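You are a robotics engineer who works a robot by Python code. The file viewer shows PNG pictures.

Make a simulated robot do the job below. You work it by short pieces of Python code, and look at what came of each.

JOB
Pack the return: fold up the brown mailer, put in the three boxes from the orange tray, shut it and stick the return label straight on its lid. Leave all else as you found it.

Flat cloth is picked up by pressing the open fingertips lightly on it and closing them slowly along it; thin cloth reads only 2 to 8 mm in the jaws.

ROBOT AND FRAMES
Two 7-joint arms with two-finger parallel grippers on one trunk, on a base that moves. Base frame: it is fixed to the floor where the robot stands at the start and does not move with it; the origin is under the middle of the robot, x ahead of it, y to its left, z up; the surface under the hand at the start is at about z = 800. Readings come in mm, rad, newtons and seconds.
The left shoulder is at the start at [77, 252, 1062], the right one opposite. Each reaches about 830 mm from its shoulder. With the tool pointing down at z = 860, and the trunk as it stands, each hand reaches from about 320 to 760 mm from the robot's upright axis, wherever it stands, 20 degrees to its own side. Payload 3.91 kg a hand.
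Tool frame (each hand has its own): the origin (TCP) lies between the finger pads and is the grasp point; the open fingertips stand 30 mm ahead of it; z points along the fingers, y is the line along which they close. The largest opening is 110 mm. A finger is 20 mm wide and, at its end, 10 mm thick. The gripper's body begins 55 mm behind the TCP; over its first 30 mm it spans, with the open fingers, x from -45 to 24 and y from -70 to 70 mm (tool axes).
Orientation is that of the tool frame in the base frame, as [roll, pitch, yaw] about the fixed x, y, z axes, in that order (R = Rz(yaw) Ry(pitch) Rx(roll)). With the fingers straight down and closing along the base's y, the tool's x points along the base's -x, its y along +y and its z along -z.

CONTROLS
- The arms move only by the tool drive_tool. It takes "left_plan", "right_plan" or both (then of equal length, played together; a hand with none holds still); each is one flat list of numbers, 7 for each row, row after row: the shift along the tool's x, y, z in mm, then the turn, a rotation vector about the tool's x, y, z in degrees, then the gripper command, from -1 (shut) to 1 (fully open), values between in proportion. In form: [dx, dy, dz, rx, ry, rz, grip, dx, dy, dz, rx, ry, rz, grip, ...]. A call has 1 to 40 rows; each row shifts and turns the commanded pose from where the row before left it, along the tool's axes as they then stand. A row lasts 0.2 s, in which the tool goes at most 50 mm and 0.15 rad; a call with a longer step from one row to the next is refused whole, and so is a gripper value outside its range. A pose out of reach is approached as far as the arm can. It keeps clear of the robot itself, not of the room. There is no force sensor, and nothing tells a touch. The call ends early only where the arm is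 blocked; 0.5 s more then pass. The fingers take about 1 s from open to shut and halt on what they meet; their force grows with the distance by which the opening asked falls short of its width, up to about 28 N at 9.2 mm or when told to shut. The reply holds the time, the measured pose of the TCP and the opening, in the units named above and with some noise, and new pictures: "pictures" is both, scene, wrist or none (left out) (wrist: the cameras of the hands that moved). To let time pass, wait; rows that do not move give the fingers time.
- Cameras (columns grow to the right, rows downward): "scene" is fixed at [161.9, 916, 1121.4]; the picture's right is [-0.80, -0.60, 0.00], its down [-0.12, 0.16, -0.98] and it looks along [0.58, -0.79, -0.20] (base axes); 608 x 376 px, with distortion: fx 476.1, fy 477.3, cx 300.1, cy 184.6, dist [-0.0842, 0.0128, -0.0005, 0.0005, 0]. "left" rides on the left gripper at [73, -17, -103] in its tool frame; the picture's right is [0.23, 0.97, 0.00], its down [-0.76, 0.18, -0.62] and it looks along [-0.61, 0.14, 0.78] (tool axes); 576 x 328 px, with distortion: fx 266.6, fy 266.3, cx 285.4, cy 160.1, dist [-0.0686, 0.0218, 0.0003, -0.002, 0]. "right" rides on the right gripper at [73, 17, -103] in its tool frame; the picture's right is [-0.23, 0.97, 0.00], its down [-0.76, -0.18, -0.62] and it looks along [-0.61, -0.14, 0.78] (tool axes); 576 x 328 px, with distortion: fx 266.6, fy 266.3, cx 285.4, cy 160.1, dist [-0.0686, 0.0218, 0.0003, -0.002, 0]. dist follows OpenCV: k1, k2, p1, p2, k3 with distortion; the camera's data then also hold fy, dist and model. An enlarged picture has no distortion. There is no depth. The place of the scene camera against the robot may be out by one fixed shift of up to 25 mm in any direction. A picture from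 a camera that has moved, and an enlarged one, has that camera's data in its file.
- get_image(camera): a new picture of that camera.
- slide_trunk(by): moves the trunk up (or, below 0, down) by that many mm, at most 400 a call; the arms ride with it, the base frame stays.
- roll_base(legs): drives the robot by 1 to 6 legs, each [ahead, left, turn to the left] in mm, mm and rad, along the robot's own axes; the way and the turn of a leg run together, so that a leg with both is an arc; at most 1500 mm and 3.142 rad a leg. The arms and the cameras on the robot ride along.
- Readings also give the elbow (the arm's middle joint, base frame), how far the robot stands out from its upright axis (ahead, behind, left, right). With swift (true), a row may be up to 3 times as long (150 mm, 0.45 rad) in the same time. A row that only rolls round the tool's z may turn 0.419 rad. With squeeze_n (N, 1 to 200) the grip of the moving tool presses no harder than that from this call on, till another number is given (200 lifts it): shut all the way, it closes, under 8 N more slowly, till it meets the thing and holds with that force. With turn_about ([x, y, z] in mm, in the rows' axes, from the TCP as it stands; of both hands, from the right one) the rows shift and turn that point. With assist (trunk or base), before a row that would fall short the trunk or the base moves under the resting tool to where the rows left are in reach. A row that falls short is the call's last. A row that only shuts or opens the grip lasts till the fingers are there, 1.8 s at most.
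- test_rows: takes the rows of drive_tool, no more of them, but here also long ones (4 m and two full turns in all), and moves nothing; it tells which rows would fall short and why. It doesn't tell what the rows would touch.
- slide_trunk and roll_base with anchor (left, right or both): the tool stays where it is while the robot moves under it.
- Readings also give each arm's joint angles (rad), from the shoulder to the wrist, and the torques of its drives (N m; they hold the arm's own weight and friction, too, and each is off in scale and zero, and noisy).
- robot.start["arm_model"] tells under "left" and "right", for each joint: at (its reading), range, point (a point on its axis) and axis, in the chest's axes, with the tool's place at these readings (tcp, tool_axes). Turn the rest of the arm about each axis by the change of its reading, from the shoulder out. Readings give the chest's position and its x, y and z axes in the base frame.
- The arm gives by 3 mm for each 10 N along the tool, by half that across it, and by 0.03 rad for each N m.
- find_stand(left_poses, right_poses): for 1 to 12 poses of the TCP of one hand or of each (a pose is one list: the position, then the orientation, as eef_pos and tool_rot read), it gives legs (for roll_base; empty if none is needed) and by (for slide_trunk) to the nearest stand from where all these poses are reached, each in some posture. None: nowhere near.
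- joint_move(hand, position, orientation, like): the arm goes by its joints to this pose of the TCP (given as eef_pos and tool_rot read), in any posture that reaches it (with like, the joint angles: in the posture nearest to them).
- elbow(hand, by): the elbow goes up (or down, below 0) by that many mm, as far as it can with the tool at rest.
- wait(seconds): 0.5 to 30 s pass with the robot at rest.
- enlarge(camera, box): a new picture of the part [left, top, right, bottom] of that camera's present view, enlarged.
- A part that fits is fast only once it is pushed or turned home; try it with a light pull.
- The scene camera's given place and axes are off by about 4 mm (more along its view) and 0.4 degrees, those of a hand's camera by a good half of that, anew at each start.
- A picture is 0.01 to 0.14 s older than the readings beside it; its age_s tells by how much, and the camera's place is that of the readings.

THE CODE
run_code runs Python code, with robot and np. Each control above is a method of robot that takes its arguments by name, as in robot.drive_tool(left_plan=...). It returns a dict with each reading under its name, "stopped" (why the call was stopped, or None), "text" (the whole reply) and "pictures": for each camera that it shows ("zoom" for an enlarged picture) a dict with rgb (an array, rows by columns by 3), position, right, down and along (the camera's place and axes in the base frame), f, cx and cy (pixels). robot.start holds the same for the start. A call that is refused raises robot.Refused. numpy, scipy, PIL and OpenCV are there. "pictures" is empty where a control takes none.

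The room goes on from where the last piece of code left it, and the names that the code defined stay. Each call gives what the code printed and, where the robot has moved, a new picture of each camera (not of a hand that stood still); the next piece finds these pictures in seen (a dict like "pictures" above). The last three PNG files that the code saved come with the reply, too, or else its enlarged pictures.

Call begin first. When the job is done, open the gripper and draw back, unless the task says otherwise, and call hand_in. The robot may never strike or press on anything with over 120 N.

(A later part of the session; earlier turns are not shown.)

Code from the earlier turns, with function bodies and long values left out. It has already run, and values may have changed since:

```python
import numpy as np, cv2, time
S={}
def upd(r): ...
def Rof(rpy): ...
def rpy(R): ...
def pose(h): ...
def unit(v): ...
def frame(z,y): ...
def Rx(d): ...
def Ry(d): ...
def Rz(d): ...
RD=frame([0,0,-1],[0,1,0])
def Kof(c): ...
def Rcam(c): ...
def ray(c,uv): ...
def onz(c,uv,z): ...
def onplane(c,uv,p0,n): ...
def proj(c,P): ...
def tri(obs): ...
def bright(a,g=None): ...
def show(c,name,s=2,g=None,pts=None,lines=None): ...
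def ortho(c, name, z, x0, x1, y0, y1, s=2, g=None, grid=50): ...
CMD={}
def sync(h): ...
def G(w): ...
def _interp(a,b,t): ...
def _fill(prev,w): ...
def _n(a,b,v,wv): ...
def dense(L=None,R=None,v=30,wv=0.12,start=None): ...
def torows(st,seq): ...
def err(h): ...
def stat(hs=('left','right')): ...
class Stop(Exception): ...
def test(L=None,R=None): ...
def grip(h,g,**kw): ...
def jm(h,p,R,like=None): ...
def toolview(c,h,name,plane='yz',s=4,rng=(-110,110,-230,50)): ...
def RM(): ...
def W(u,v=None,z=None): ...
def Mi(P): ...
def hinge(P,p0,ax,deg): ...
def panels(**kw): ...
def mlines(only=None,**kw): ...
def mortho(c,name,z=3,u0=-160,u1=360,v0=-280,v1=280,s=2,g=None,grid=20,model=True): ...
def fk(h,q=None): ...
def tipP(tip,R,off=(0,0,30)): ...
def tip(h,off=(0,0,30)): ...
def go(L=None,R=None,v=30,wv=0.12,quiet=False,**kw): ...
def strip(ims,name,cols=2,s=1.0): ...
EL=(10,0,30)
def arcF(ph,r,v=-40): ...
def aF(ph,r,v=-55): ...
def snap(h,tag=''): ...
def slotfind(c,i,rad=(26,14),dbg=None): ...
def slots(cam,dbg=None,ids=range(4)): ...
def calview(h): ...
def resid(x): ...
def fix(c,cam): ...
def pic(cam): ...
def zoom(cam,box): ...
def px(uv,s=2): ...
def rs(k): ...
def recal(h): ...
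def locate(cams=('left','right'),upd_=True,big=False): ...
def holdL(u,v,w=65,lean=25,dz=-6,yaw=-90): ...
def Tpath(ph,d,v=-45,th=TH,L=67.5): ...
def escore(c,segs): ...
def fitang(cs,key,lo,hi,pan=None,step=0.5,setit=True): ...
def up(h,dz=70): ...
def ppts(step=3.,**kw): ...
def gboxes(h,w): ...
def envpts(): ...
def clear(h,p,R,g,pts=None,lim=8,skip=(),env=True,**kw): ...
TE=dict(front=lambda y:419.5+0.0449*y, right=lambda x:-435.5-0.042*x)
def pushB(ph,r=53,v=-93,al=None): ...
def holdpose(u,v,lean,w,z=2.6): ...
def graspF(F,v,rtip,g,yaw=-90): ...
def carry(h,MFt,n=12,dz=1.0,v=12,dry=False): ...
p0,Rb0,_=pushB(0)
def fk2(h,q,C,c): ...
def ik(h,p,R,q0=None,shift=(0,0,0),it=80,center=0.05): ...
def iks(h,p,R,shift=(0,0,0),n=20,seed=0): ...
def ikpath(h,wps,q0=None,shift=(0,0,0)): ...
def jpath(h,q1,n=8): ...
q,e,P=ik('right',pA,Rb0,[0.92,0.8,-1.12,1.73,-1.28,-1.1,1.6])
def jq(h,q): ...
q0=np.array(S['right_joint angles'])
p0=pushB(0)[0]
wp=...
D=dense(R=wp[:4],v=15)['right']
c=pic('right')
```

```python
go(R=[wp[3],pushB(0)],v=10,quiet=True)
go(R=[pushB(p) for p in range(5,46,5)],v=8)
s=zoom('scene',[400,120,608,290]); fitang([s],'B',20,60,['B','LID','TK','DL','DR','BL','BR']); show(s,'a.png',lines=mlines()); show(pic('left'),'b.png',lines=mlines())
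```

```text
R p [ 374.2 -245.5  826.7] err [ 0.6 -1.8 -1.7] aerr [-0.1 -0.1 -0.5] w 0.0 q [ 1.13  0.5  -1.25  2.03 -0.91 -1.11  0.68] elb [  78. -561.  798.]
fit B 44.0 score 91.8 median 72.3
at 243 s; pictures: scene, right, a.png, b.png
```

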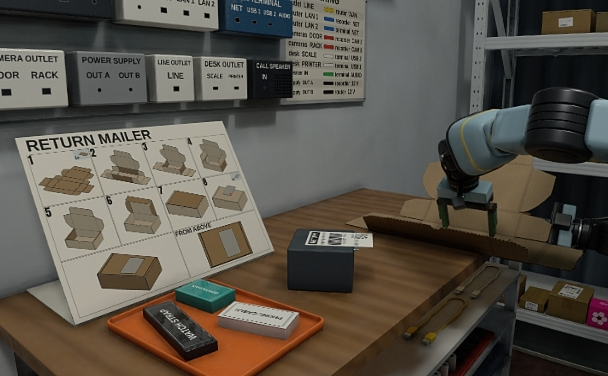

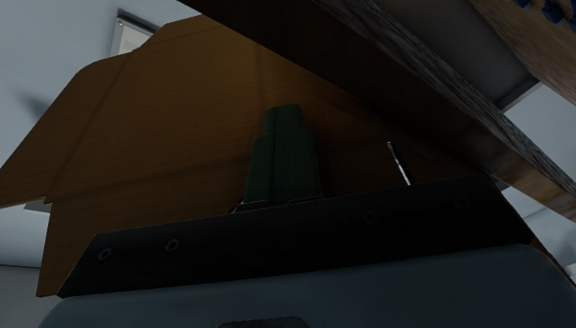

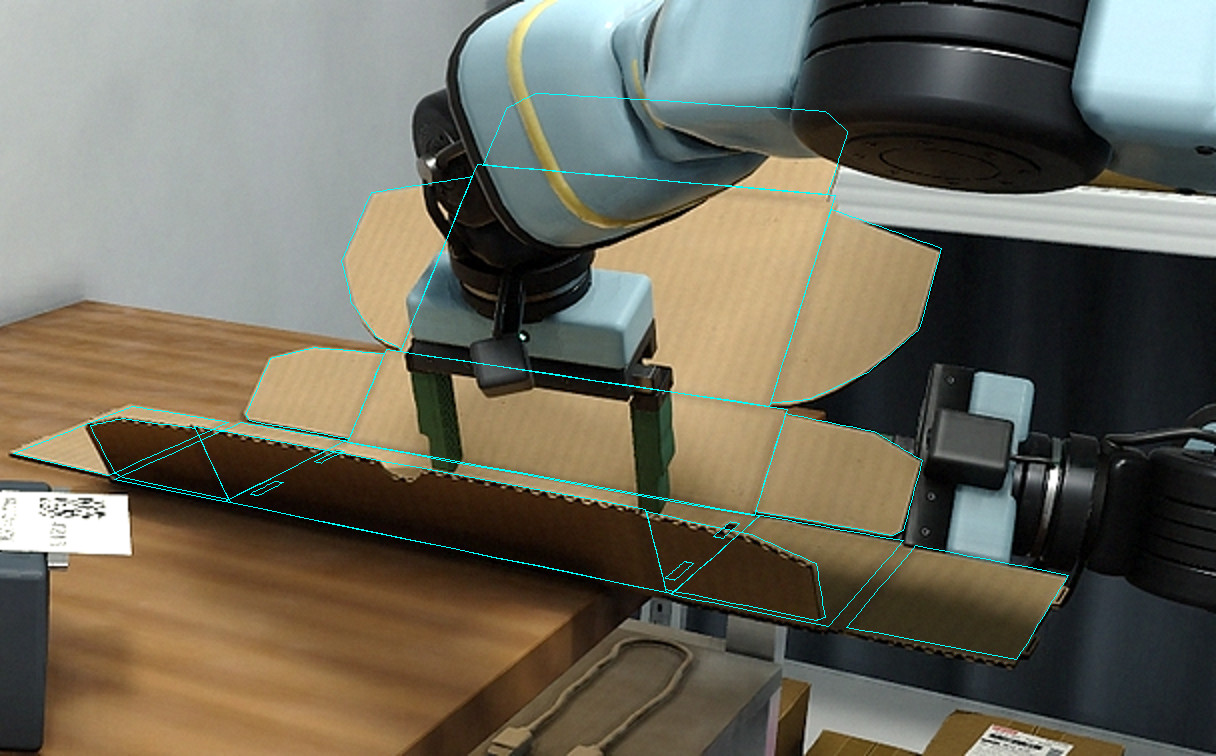

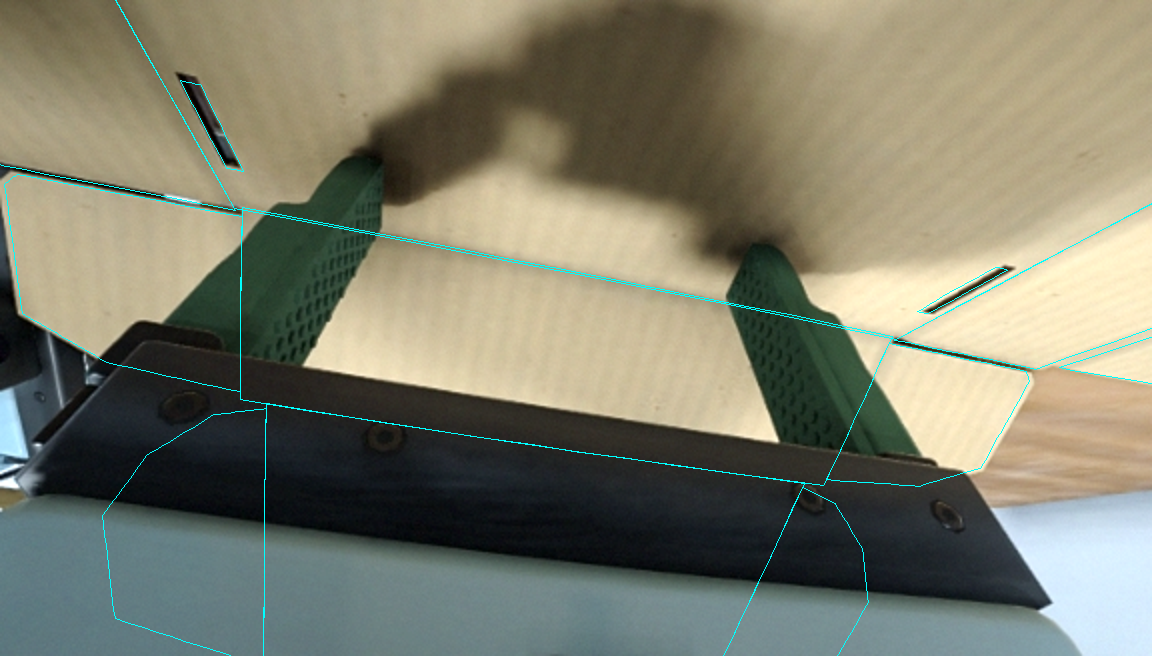

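```python
BP=['B','LID','TK','DL','DR','BL','BR']
go(R=[pushB(p) for p in (52,59,66,73,80,88)],v=8)
s=zoom('scene',[400,100,608,290]); fitang([s],'B',70,100,BP); show(s,'a.png',lines=mlines())
go(R=[pushB(p) for p in (80,70,60,50,40)],v=8)
s=zoom('scene',[400,100,608,290]); fitang([s],'B',35,80,BP); show(s,'b.png',lines=mlines())
```

```text
R p [ 375.8 -214.6  859.4] err [ 0.6 -2.6  2.1] aerr [-0.4 -0.  -0.1] w 0.0 q [ 1.41  0.46 -1.39  2.12 -0.48 -1.35 -0.16] elb [ 140. -546.  845.]
fit B 88.5 score 104.8 median 89.1
R p [ 374.4 -247.1  824.3] err [ 1.  -1.5  0.5] aerr [ 0.1 -0.3  0.1] w 0.0 q [ 1.09  0.49 -1.22  2.   -0.97 -1.08  0.78] elb [  68. -557.  791.]
fit B 49.5 score 96.0 median 77.9
at 248 s; pictures: scene, right, a.png, b.png
```

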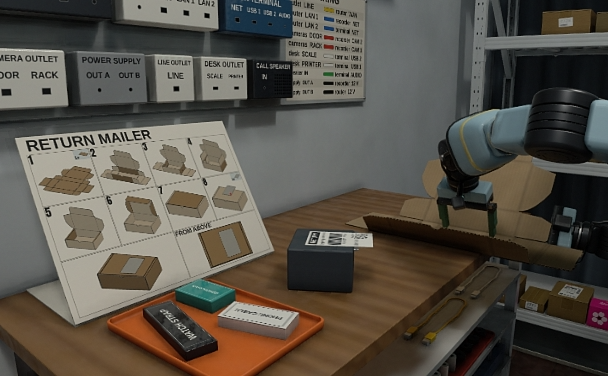

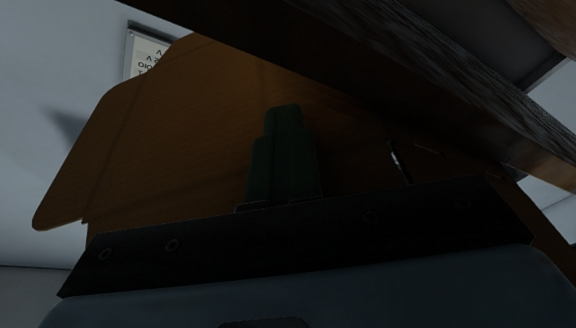

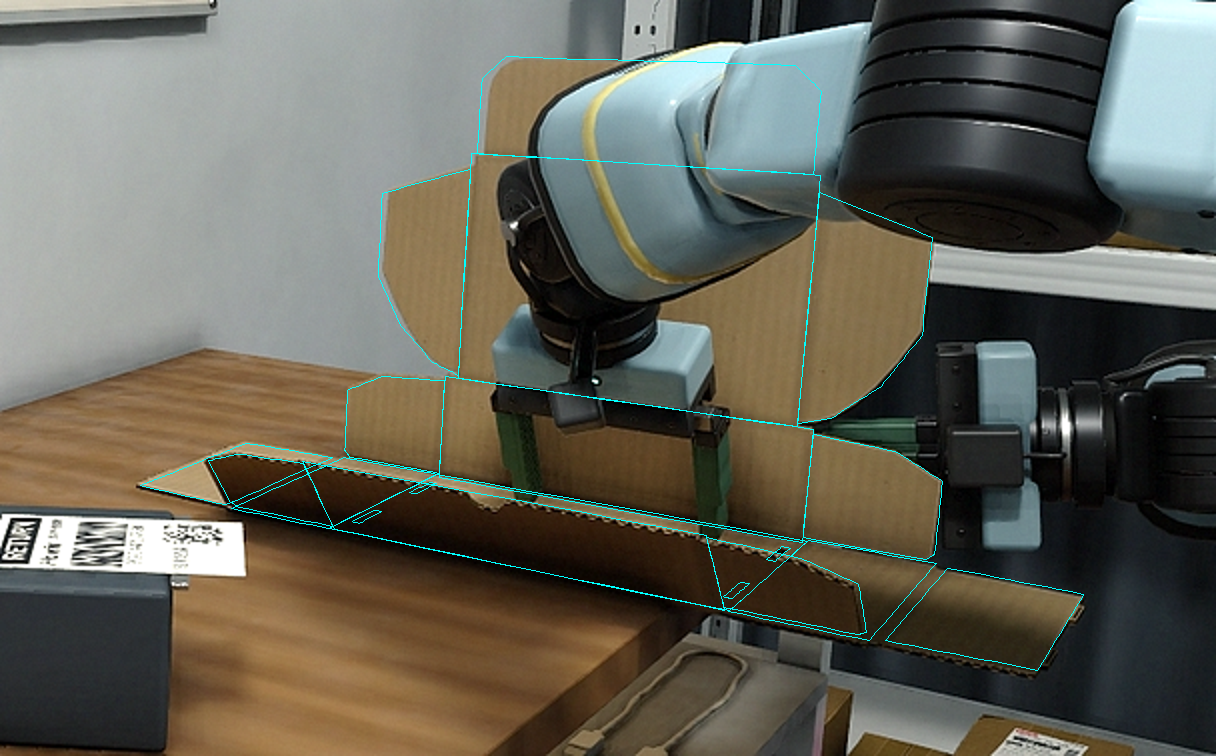

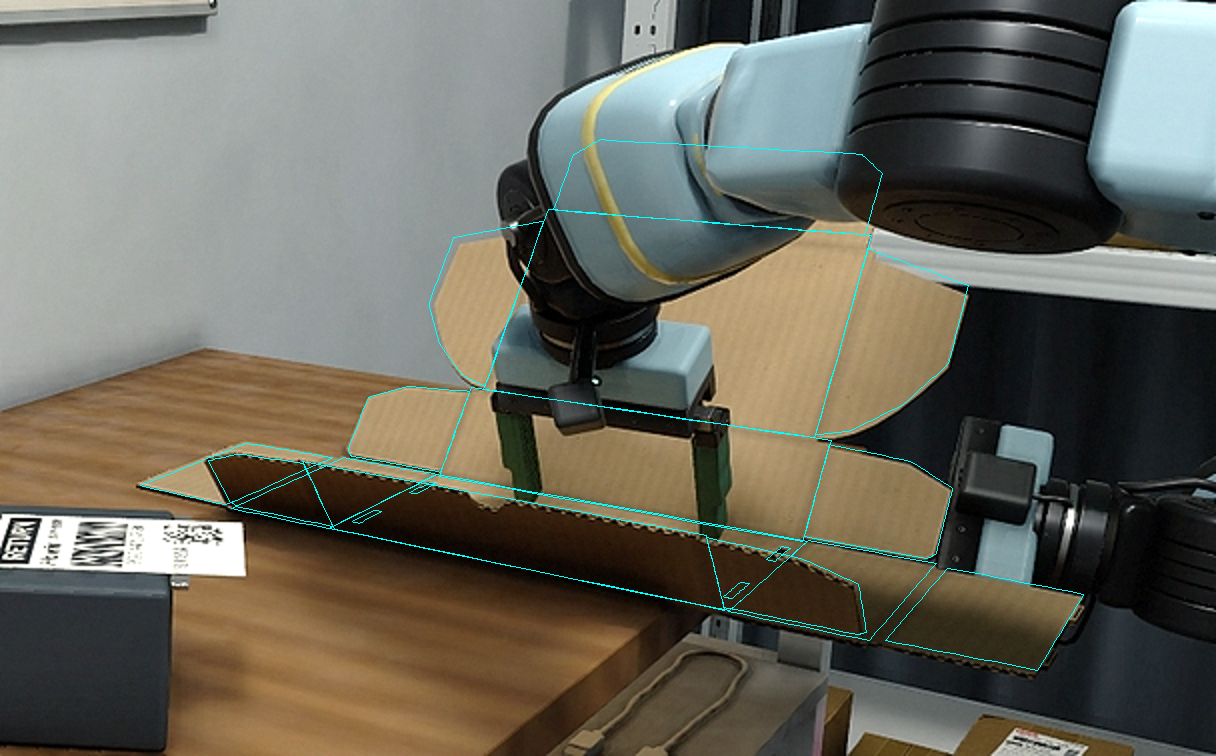

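```python
hp=holdpose(-48,-15,42,100,z=2.6); print(clear('left',*hp,B=135,skip=[('tip','base'),('tip','table')],lim=15))
go(L=[holdpose(40,-15,25,100,z=18),holdpose(-48,-15,42,100,z=18)],v=15,quiet=True); go(L=[holdpose(-48,-15,42,100,z=-9)],v=10)
print(Mi(tip('left',EL)))
go(R=[pushB(p) for p in (50,60,70,80,88,95,102,109,116,121,125)],v=8)
s=zoom('scene',[380,100,588,290]); fitang([s],'B',105,135,BP); show(s,'a.png',lines=mlines())
go(R=[pushB(p) for p in (115,105,95,85,75,65)],v=8)
s=zoom('scene',[400,100,608,290]); fitang([s],'B',60,110,BP); show(s,'b.png',lines=mlines())
```

```text
[('car+', 'F', 12.0), ('car-', 'F', 12.0), ('body', 'F', 1.9), ('wrist', 'TK', 8.0)]
L p [484.6 -61.7 832.6] err [-1.6  0.7 12.6] aerr [-0.6 -0.   0.1] w 100.2 q [ 2.11  0.58 -1.8   1.21  2.35 -0.97 -1.24] elb [ 239.  230. 1042.]
[-48.28 -16.53   3.75]
R p [ 379.5 -178.   860.7] err [ 0.4 -1.   0.5] aerr [-0.3 -0.1 -0.4] w 0.0 q [ 1.61  0.34 -1.5   2.05 -0.15 -1.52 -0.71] elb [ 191. -511.  896.]
fit B 122.0 score 99.4 median 73.6
R p [ 375.1 -233.9  846.6] err [ 0.9 -2.   1.7] aerr [ 0.   0.1 -0.2] w 0.0 q [ 1.22  0.5  -1.29  2.08 -0.7  -1.17  0.26] elb [  99. -562.  818.]
fit B 77.5 score 89.5 median 74.5
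at 259 s; pictures: scene, right, left, a.png, b.png
```

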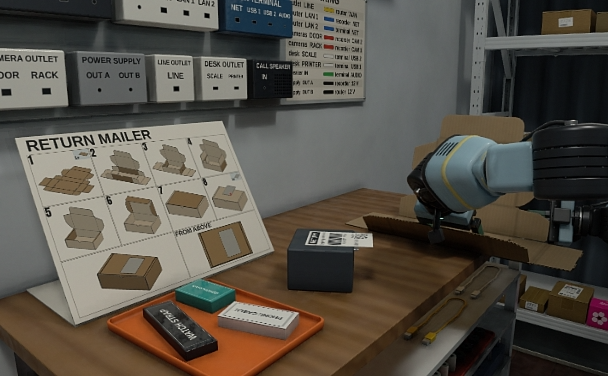

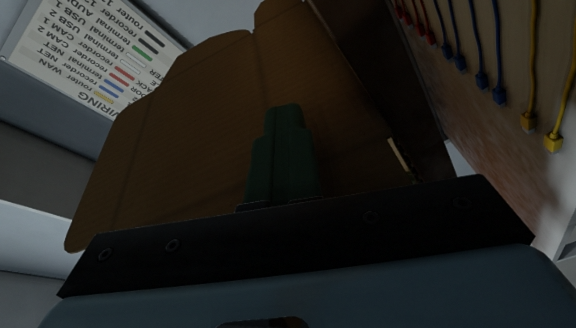

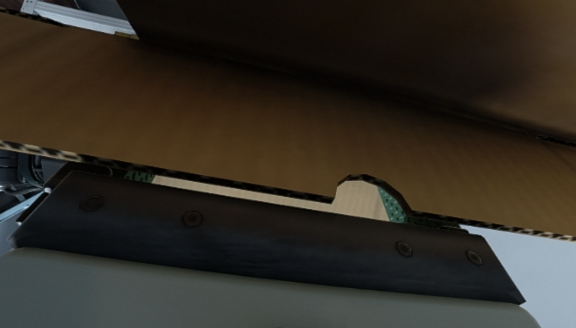

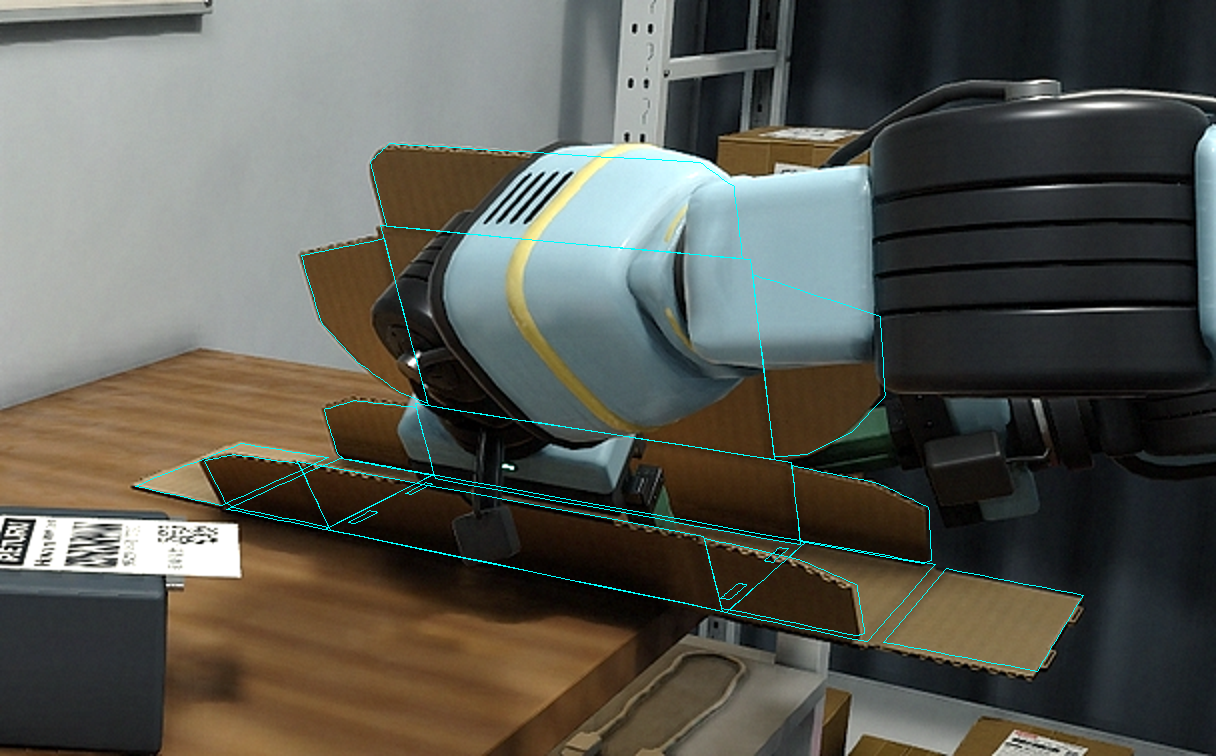

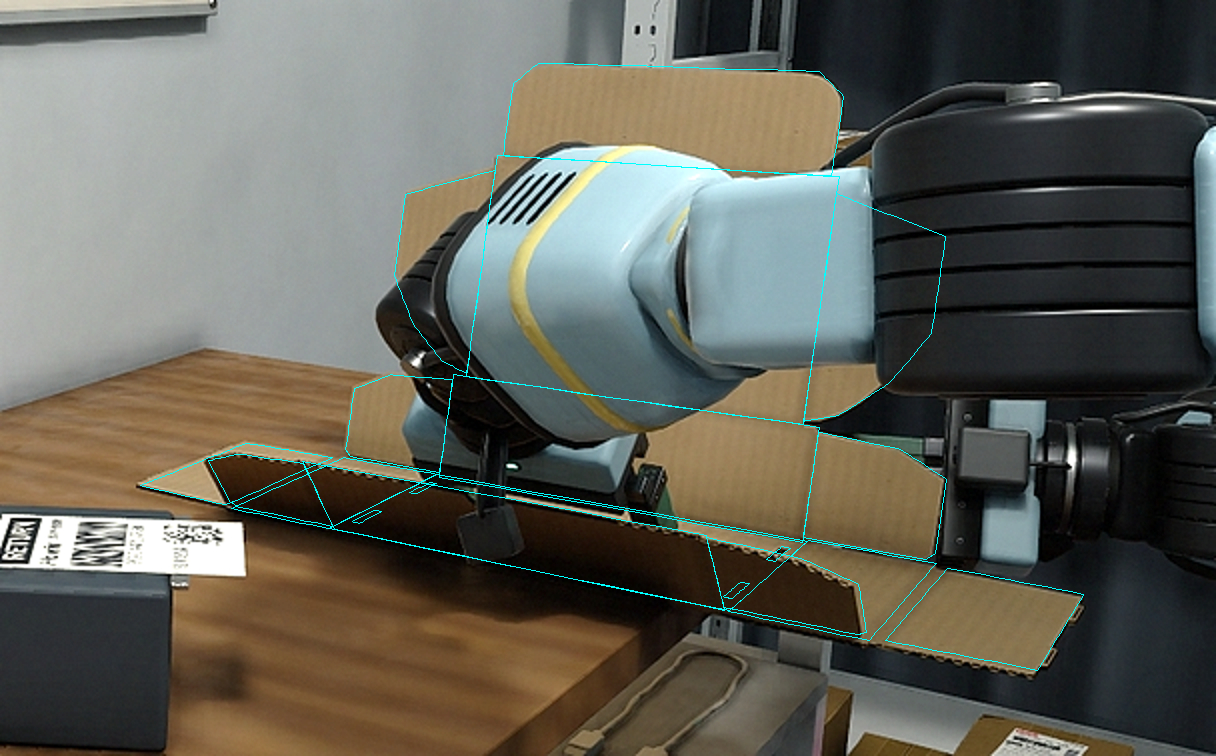

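```python
go(R=[pushB(p) for p in (75,85,95,105,113,120,126,131,136,140)],v=8)
s=zoom('scene',[370,100,578,290]); fitang([s],'B',120,145,BP); show(s,'a.png',lines=mlines())
go(R=[pushB(p) for p in (130,120,110,100,90,80,75)],v=8)
s=zoom('scene',[400,100,608,290]); fitang([s],'B',70,110,BP); show(s,'b.png',lines=mlines())
```

```text
R p [ 381.  -165.3  857.8] err [ 0.6 -2.5  2.9] aerr [-0.1 -0.6 -0.4] w 0.0 q [ 1.68  0.25 -1.53  1.98 -0.04 -1.62 -0.9 ] elb [ 207. -485.  911.]
fit B 135.5 score 91.1 median 61.0
R p [ 375.2 -224.4  850.7] err [ 0.6 -0.5 -0.6] aerr [ 0.1 -0.2 -0.3] w 0.0 q [ 1.3   0.48 -1.34  2.09 -0.62 -1.24  0.09] elb [ 117. -555.  832.]
fit B 94.0 score 104.0 median 74.3
at 266 s; pictures: scene, right, a.png, b.png
```

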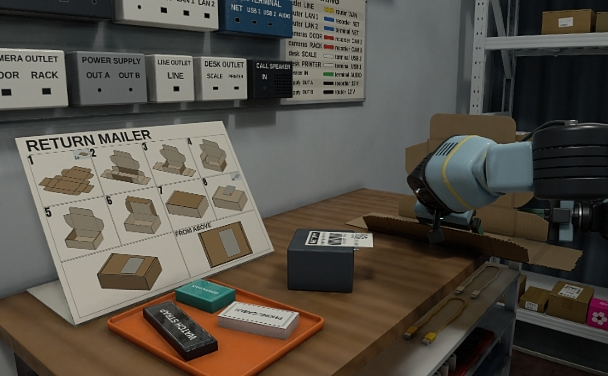

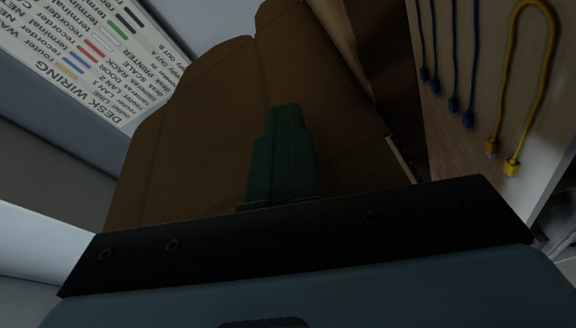

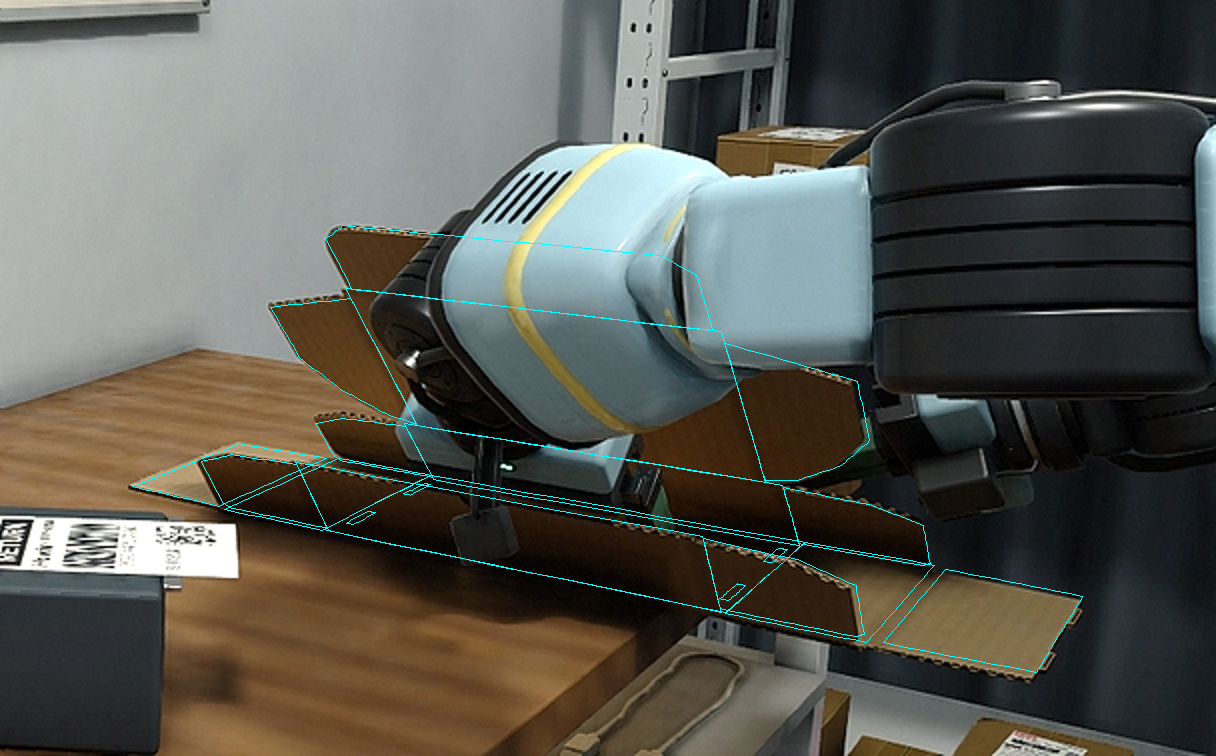

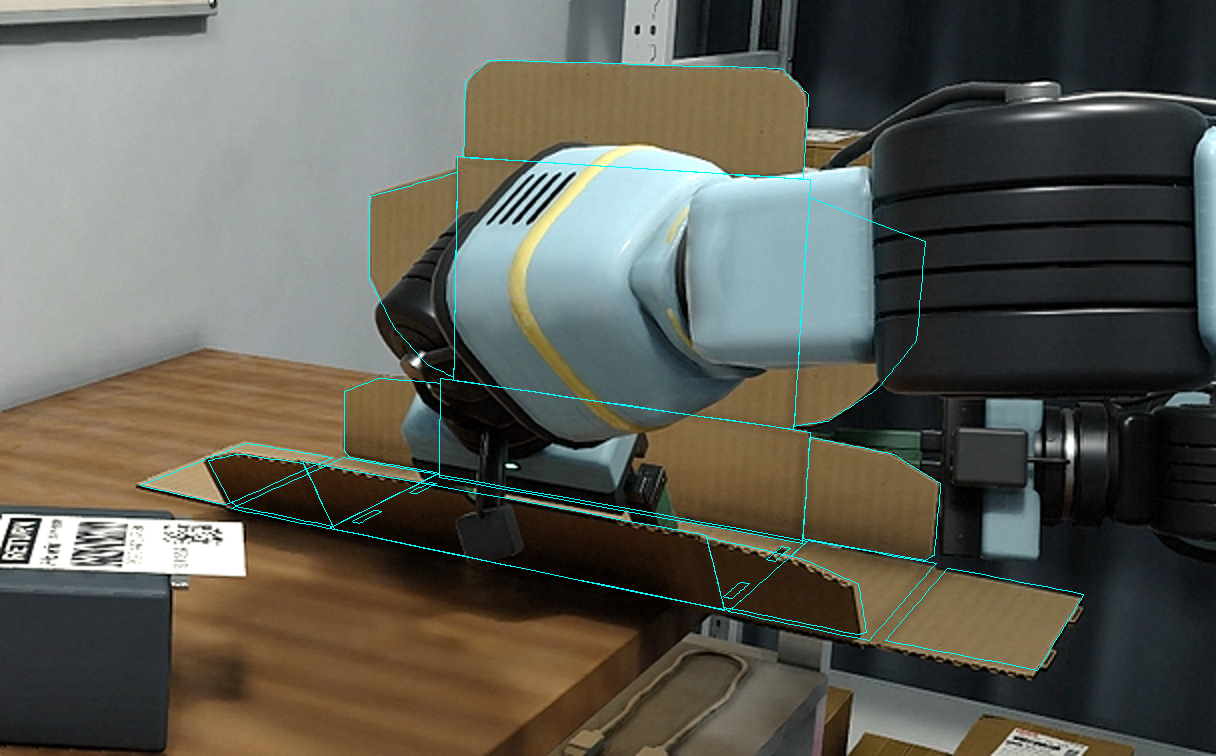

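```python
p,R,g=CMD['right']
go(R=[(p+[-10,-25,0],R,g),(p+[-60,-120,10],R,g),(tipP([290,-520,870],Rb0@Rz(-30)),Rb0@Rz(-30),g)],v=25)
wp=[holdpose(-44,-15,42,100,z=12),holdpose(-85,-15,40,100,z=85),graspF(50.5,45,125,G(100)),graspF(50.5,45,115,G(24))]
D=dense(L=wp,v=10,wv=0.1)['left']; print([c for c in (clear('left',*w,lim=4) for w in D) if c]); test(L=wp)
```

```text
R p [ 258.3 -518.   865.7] err [-2.2  0.9  0.9] aerr [ 0.1 -0.3 -0. ] w 0.0 q [ 0.78  1.39 -1.12  2.39 -1.2  -1.25  1.56] elb [ -72. -739.  977.]
[[('tip+', 'base', -2.8), ('tip-', 'base', -2.8), ('body', 'F', -1.1), ('tip+', 'table', -1.0), ('tip-', 'table', -1.3)], [('tip+', 'base', 2.7), ('tip-', 'base', 2.7)]]
every row is in reach
at 269 s; pictures: scene, right
```

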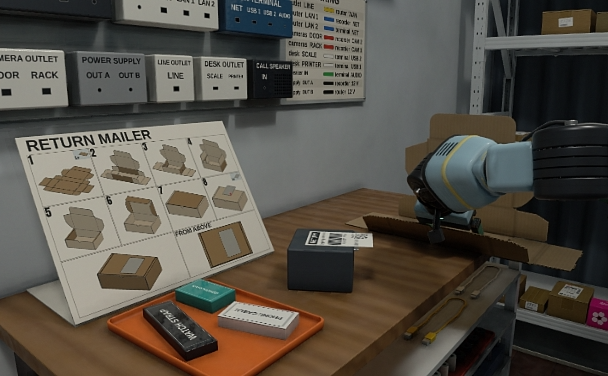

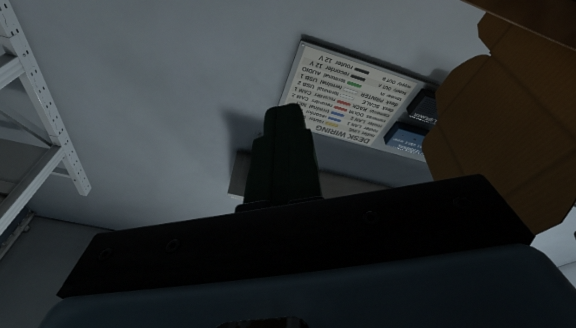

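```python
go(L=wp,v=20); show(pic('left'),'a.png',lines=mlines())
go(L=[graspF(50.5,45,34,G(24))],v=15); grip('left',-1)
MF2=dict(o=np.array([460,-175,800.]),yaw=-2.57)
r=carry('left',MF2,dry=True)
if 'every row' in r['text']:
    carry('left',MF2)
    show(zoom('scene',[380,100,608,290]),'b.png',lines=mlines())
```

```text
L p [548.4  40.9 913.7] err [-1.8  0.1  0.5] aerr [-0.1 -0.1  0.2] w 24.5 q [ 2.15  0.51 -1.57  0.71  2.25 -1.44 -2.98] elb [ 248.  208. 1059.]
L p [547.1 -10.  850.2] err [-1.1  0.7 -0.5] aerr [-0.1 -0.1  0.2] w 24.5 q [ 2.03  0.43 -1.56  0.72  2.21 -1.31 -2.97] elb [ 256.  182. 1026.]
L p [545.8 -10.  851.3] err [-2.4  0.7  0.6] aerr [-0.  -0.2  0.2] w 2.7 q [ 2.03  0.44 -1.56  0.73  2.21 -1.3  -2.97] elb [ 254.  186. 1028.]
every row is in reach
L p [ 346.1 -125.5  852.2] err [-1.3 -0.6  1.5] aerr [ 0.2 -0.4 -0.2] w 2.5 q [ 2.18  0.41 -1.83  2.14  0.79 -1.5   0.26] elb [ 255.  179. 1070.]
at 285 s; pictures: scene, left, a.png, b.png
```

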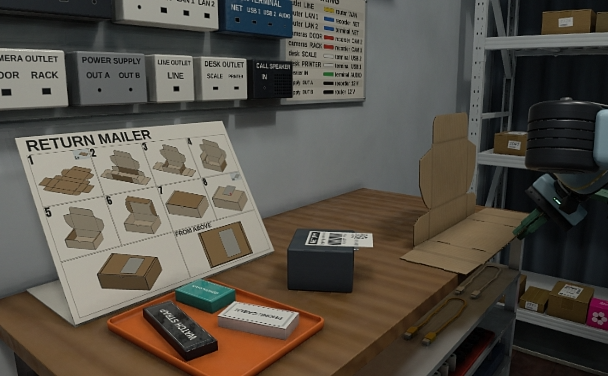

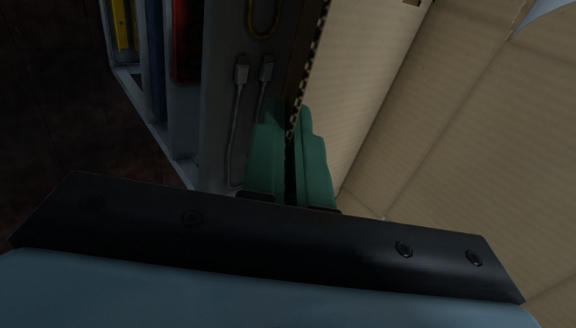

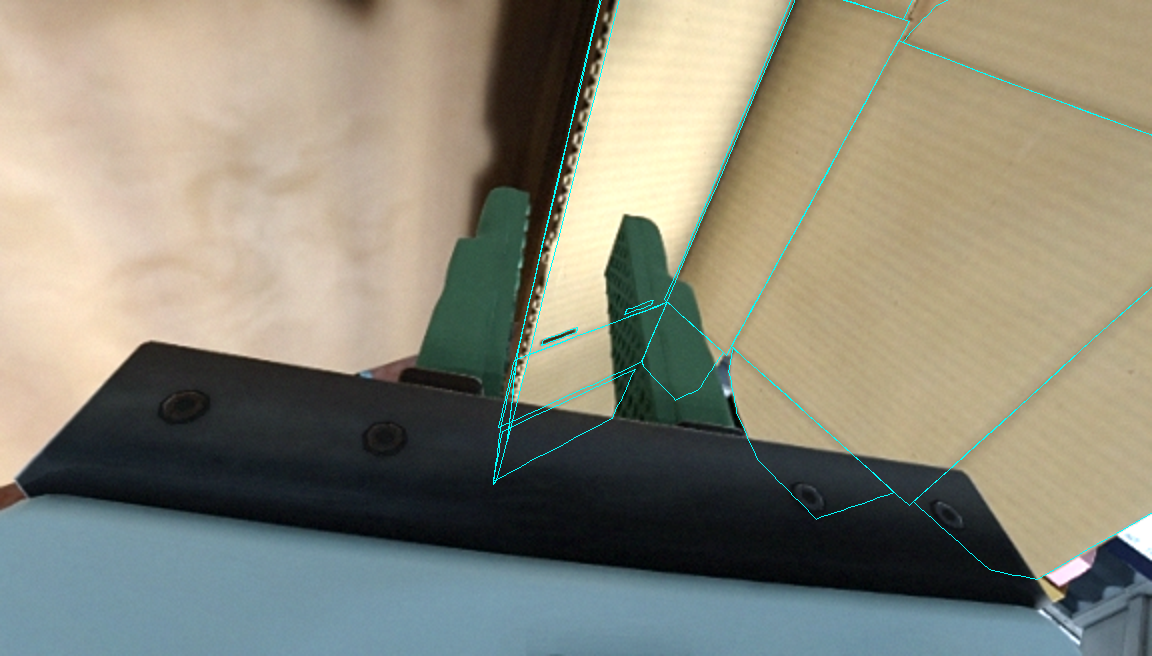

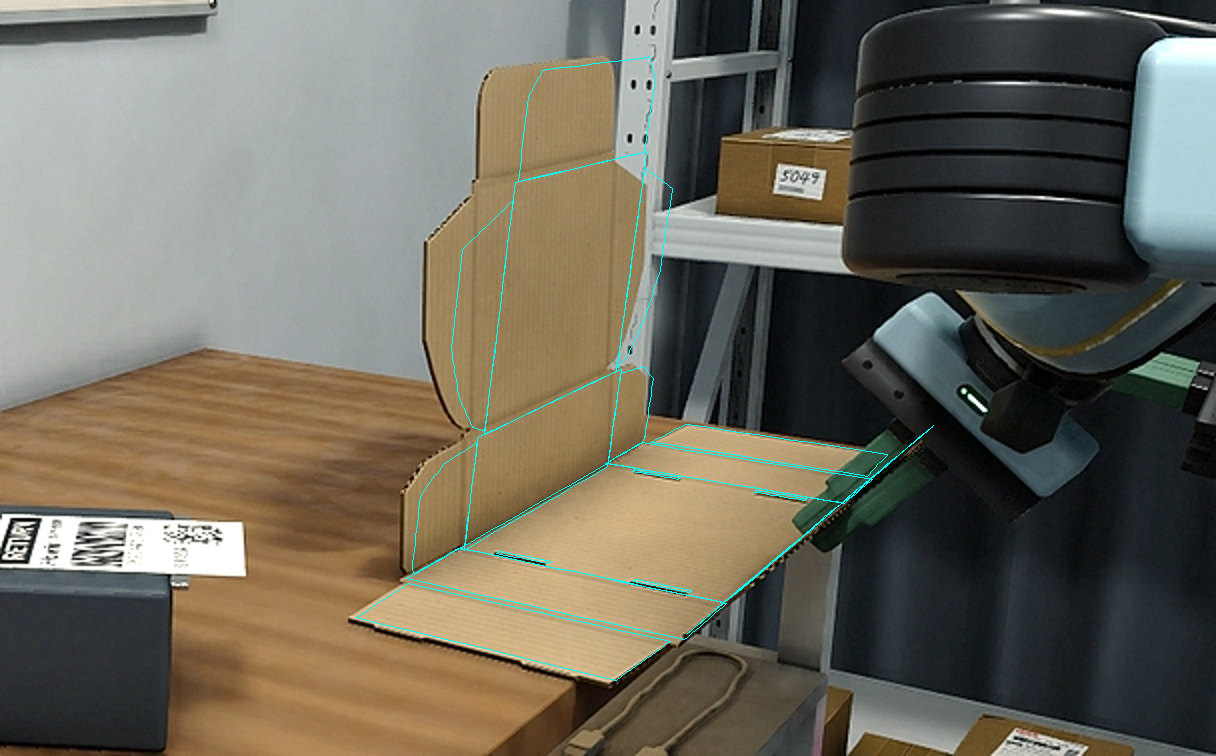

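```python
grip('left',G(24),quiet=True)
go(L=[graspF(50.5,45,115,G(24))],v=20,quiet=True)
R0=RM()@RD
go(L=[(W(-130,70,170),R0,1)]); recal('left'); locate(('left',))
s=zoom('scene',[380,100,608,290]); a=pic('left')
fitang([s,a],'B',80,100,BP); fitang([s,a],'LID',-10,10,['LID','TK','DL','DR']); fitang([s,a],'F',40,60,['F','FL','FR'])
show(s,'a.png',lines=mlines()); show(a,'b.png',lines=mlines())
```

```text
L p [332.8 -99.7 968.6] err [-0.5 -0.5 -1.4] aerr [-0.   0.  -0.2] w 109.9 q [ 2.21  0.45 -1.4   1.78  1.69 -1.76  1.35] elb [ 250.  191. 1095.]
recal left [ 0.1 -1.  -0.4] [ 0.03 -0.04 -0.27]
locate [0, 1, 3] shift [0.2 3.3] dyaw -0.71 -> [ 460.3 -171.7   -3.3] res 0.6
fit B 88.0 score 148.6 median 108.2
fit LID 0.0 score 66.5 median 38.8
fit F 49.5 score 115.6 median 77.4
at 292 s; pictures: scene, left, a.png, b.png
```

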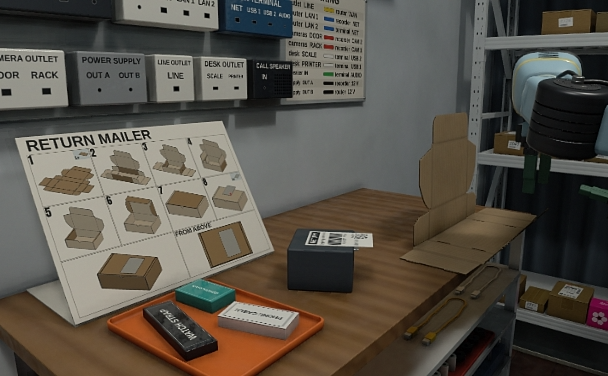

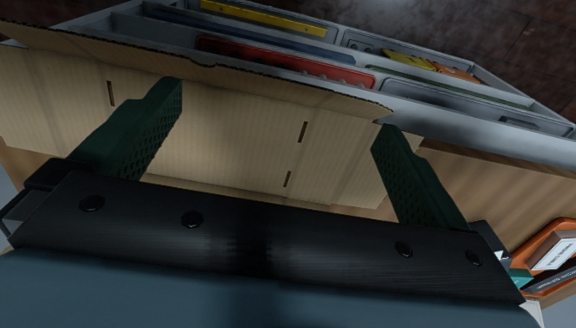

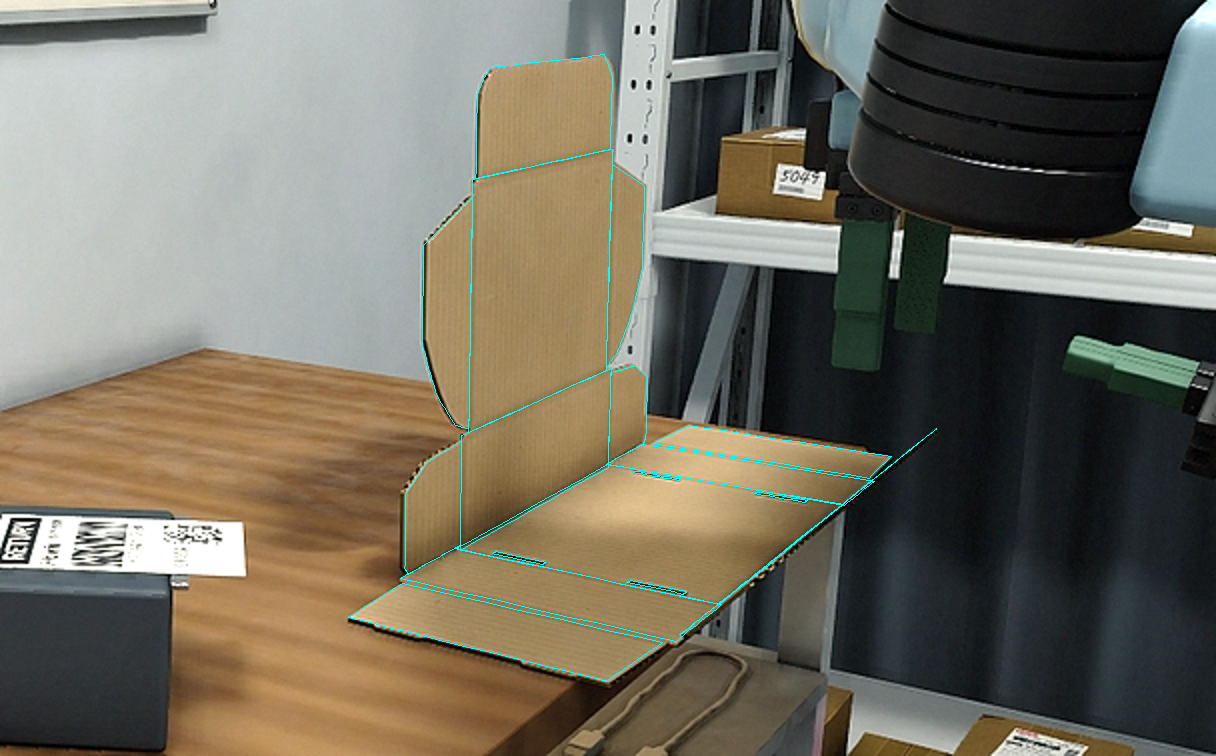

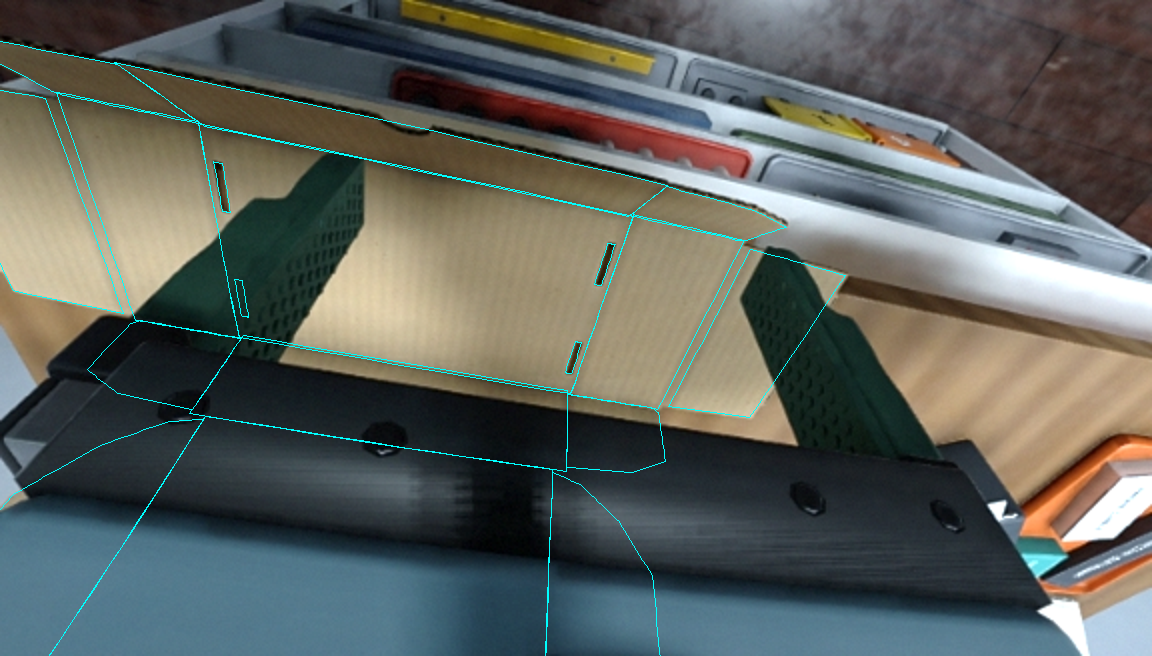

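```python
def sidehold(s,u=25,v=148,lean=35,w=60,z=2.6):
    R=RM()@Rx(-s*lean)@Rz(-90*s)@RD
    return tipP(W(u,s*v,z),R,EL),R,G(w)
def pushF(ph,v=30,r=52,th=42):
    R=RM()@Ry(-th)@RD; a=np.radians(ph); f=np.array([-np.cos(a),0,np.sin(a)]); n=np.array([-np.sin(a),0,-np.cos(a)])
    T=np.array([-74,v,1.3])+1.3*n+r*f
    # which fingertip corner leads
    cs=[np.array([x,0,30.]) for x in(-10,10)]; c=min(cs,key=lambda c:(RM().T@R@c)@n)
    return tipP(W(T),R,c),R,-1
for F in (50,90,120,140):
    print(F,clear('left',*sidehold(1),F=F,skip=[('tip','SL'),('tip','table')],lim=10),clear('right',*pushF(F),F=F,skip=[('tip','F')]))
wl=[(W(-60,200,170),R0@Rz(30),G(60)),sidehold(1,u=5,z=80),sidehold(1,z=15)]
D=dense(L=wl,v=10,wv=0.1)['left']; print([c for c in (clear('left',*w,lim=6) for w in D) if c]); test(L=wl)
pf=pushF(40); wr=[(pf[0]+[-40,-150,30],Rb0,-1),(pf[0]+[-25,0,0],pf[1],-1)]+[pushF(p) for p in (40,60,80,100,120,140)]
D=dense(R=wr[:3],v=10,wv=0.1)['right']; print([c for c in (clear('right',*w,lim=6) for w in D) if c]); test(R=wr)
ikpath('right',wr)
```

```text
50 [('tip+', 'BL', 7.8), ('fin+', 'BL', 4.1)] []
90 [('tip+', 'BL', 7.8), ('fin+', 'BL', 4.1)] []
120 [('tip+', 'BL', 7.8), ('fin+', 'BL', 4.1)] []
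140 [('fin-', 'FL', 5.8), ('tip+', 'BL', 7.8), ('fin+', 'BL', 4.1)] []
[[('body', 'DL', 5.6)], [('fin+', 'BL', 4.6)]]
every row is in reach
[]
right hand would fall short: row 8 (row 8: the arm would meet the other arm; short by 23.0 mm and 0.0 rad; the last pose is in reach with the trunk moved by 100.0 mm; with assist the robot looks for a place from which the rows are in reach)
   [ 0.73  0.47 -1.07  2.29 -1.22 -1.2   1.26] e 0.0 elb [ -27. -549.  765.] wr [  93. -276.  846.]
   [ 0.9  -0.28 -0.88  2.   -0.52 -1.91  0.64] e 0.0 elb [  38. -308.  778.] wr [ 168. -126.  990.]
   [ 1.01 -0.24 -0.88  1.93 -0.4  -1.91  0.71] e 0.0 elb [  70. -324.  788.] wr [ 193. -126.  990.]
   [ 1.11 -0.21 -0.89  1.91 -0.3  -1.94  0.78] e 0.0 elb [  98. -335.  802.] wr [ 207. -127. 1002.]
   [ 1.23 -0.15 -0.93  1.86 -0.15 -1.95  0.88] e 0.0 elb [ 130. -355.  822.] wr [ 223. -128. 1009.]
   [ 1.39 -0.05 -1.04  1.81  0.06 -1.91  1.07] e 0.0 elb [ 168. -386.  856.] wr [ 241. -129. 1009.]
   [ 1.62  0.05 -1.24  1.75  0.33 -1.81  1.31] e 0.0 elb [ 206. -420.  911.] wr [ 259. -130. 1004.]
   [ 1.83  0.09 -1.43  1.66  0.55 -1.65  1.46] e 0.0 elb [ 231. -433.  973.] wr [ 288. -132. 1006.]
at 292 s; pictures: scene
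```

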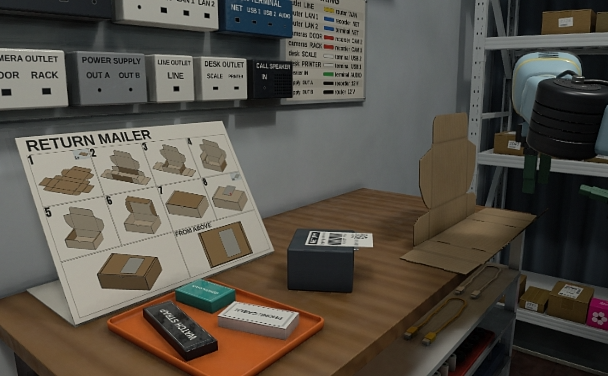

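```python
go(L=wl,v=25,quiet=True); go(L=[sidehold(1,z=-7)],v=10); print(Mi(tip('left',EL)))
pf=pushF(40,th=35); wr=[(pf[0]+[-40,-150,30],Rb0,-1),(pf[0]+[-25,0,0],pf[1],-1)]+[pushF(p,th=35) for p in (40,60,80,100,120,140)]
r=test(R=wr)
if 'every row' in r['text']:
    go(R=wr[:2],v=25); recal('right')
    show(pic('right'),'a.png',lines=mlines())
```

```text
L p [493.3 -13.6 832.6] err [-1.   2.8  9.3] aerr [-0.4 -0.1  0.2] w 60.0 q [ 1.79  0.58 -1.17  1.15  1.77 -1.35 -1.12] elb [223. 233. 976.]
[ 23.97 150.54   2.35]
every row is in reach
R p [ 297.  -133.6  851.2] err [-0.2  0.2 -1.4] aerr [-0.2 -0.3 -0.2] w 0.0 q [ 1.66  0.06 -1.35  1.96  0.53 -1.98  1.56] elb [ 212. -419.  917.]
recal right [ 0.7 -0.4 -0.5] [-0.3  -0.28 -0.22]
at 308 s; pictures: scene, right, left, a.png
```

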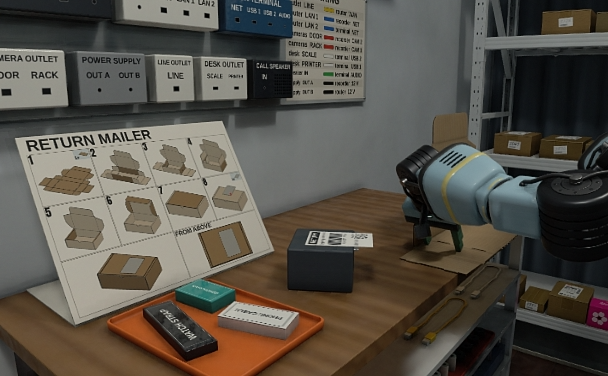

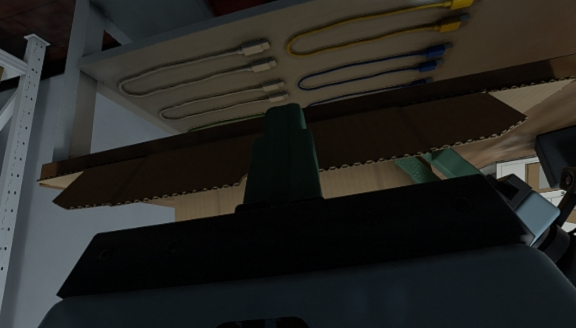

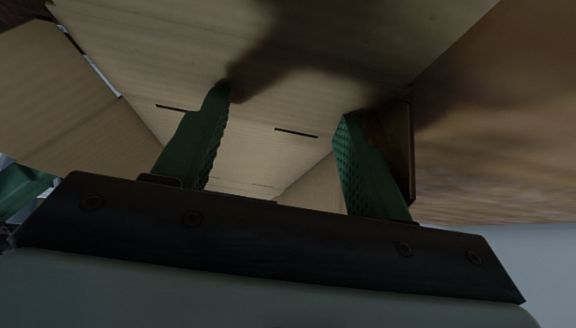

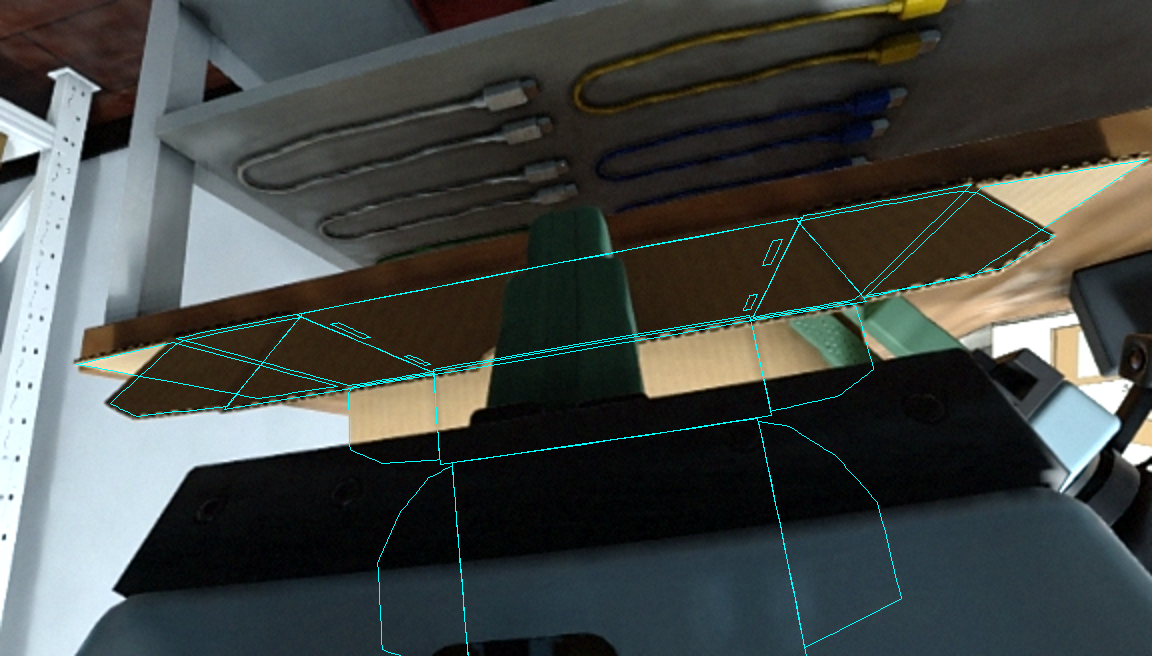

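```python
go(R=[pushF(p,th=35) for p in (40,48,56,64,72,80,88,96,105)],v=8)
a=pic('left'); b=pic('right'); fitang([a,b],'F',85,115,['F','FL','FR']); show(a,'a.png',lines=mlines()); show(b,'b.png',lines=mlines())
```

```text
R p [ 373.5 -136.1  870.2] err [-1.5  0.7 -0.5] aerr [ 0.2  0.2 -0.1] w 0.0 q [ 1.87  0.09 -1.41  1.75  0.71 -1.75  1.52] elb [ 238. -434.  979.]
fit F 100.0 score 49.6 median 43.9
at 311 s; pictures: scene, right, a.png, b.png
```

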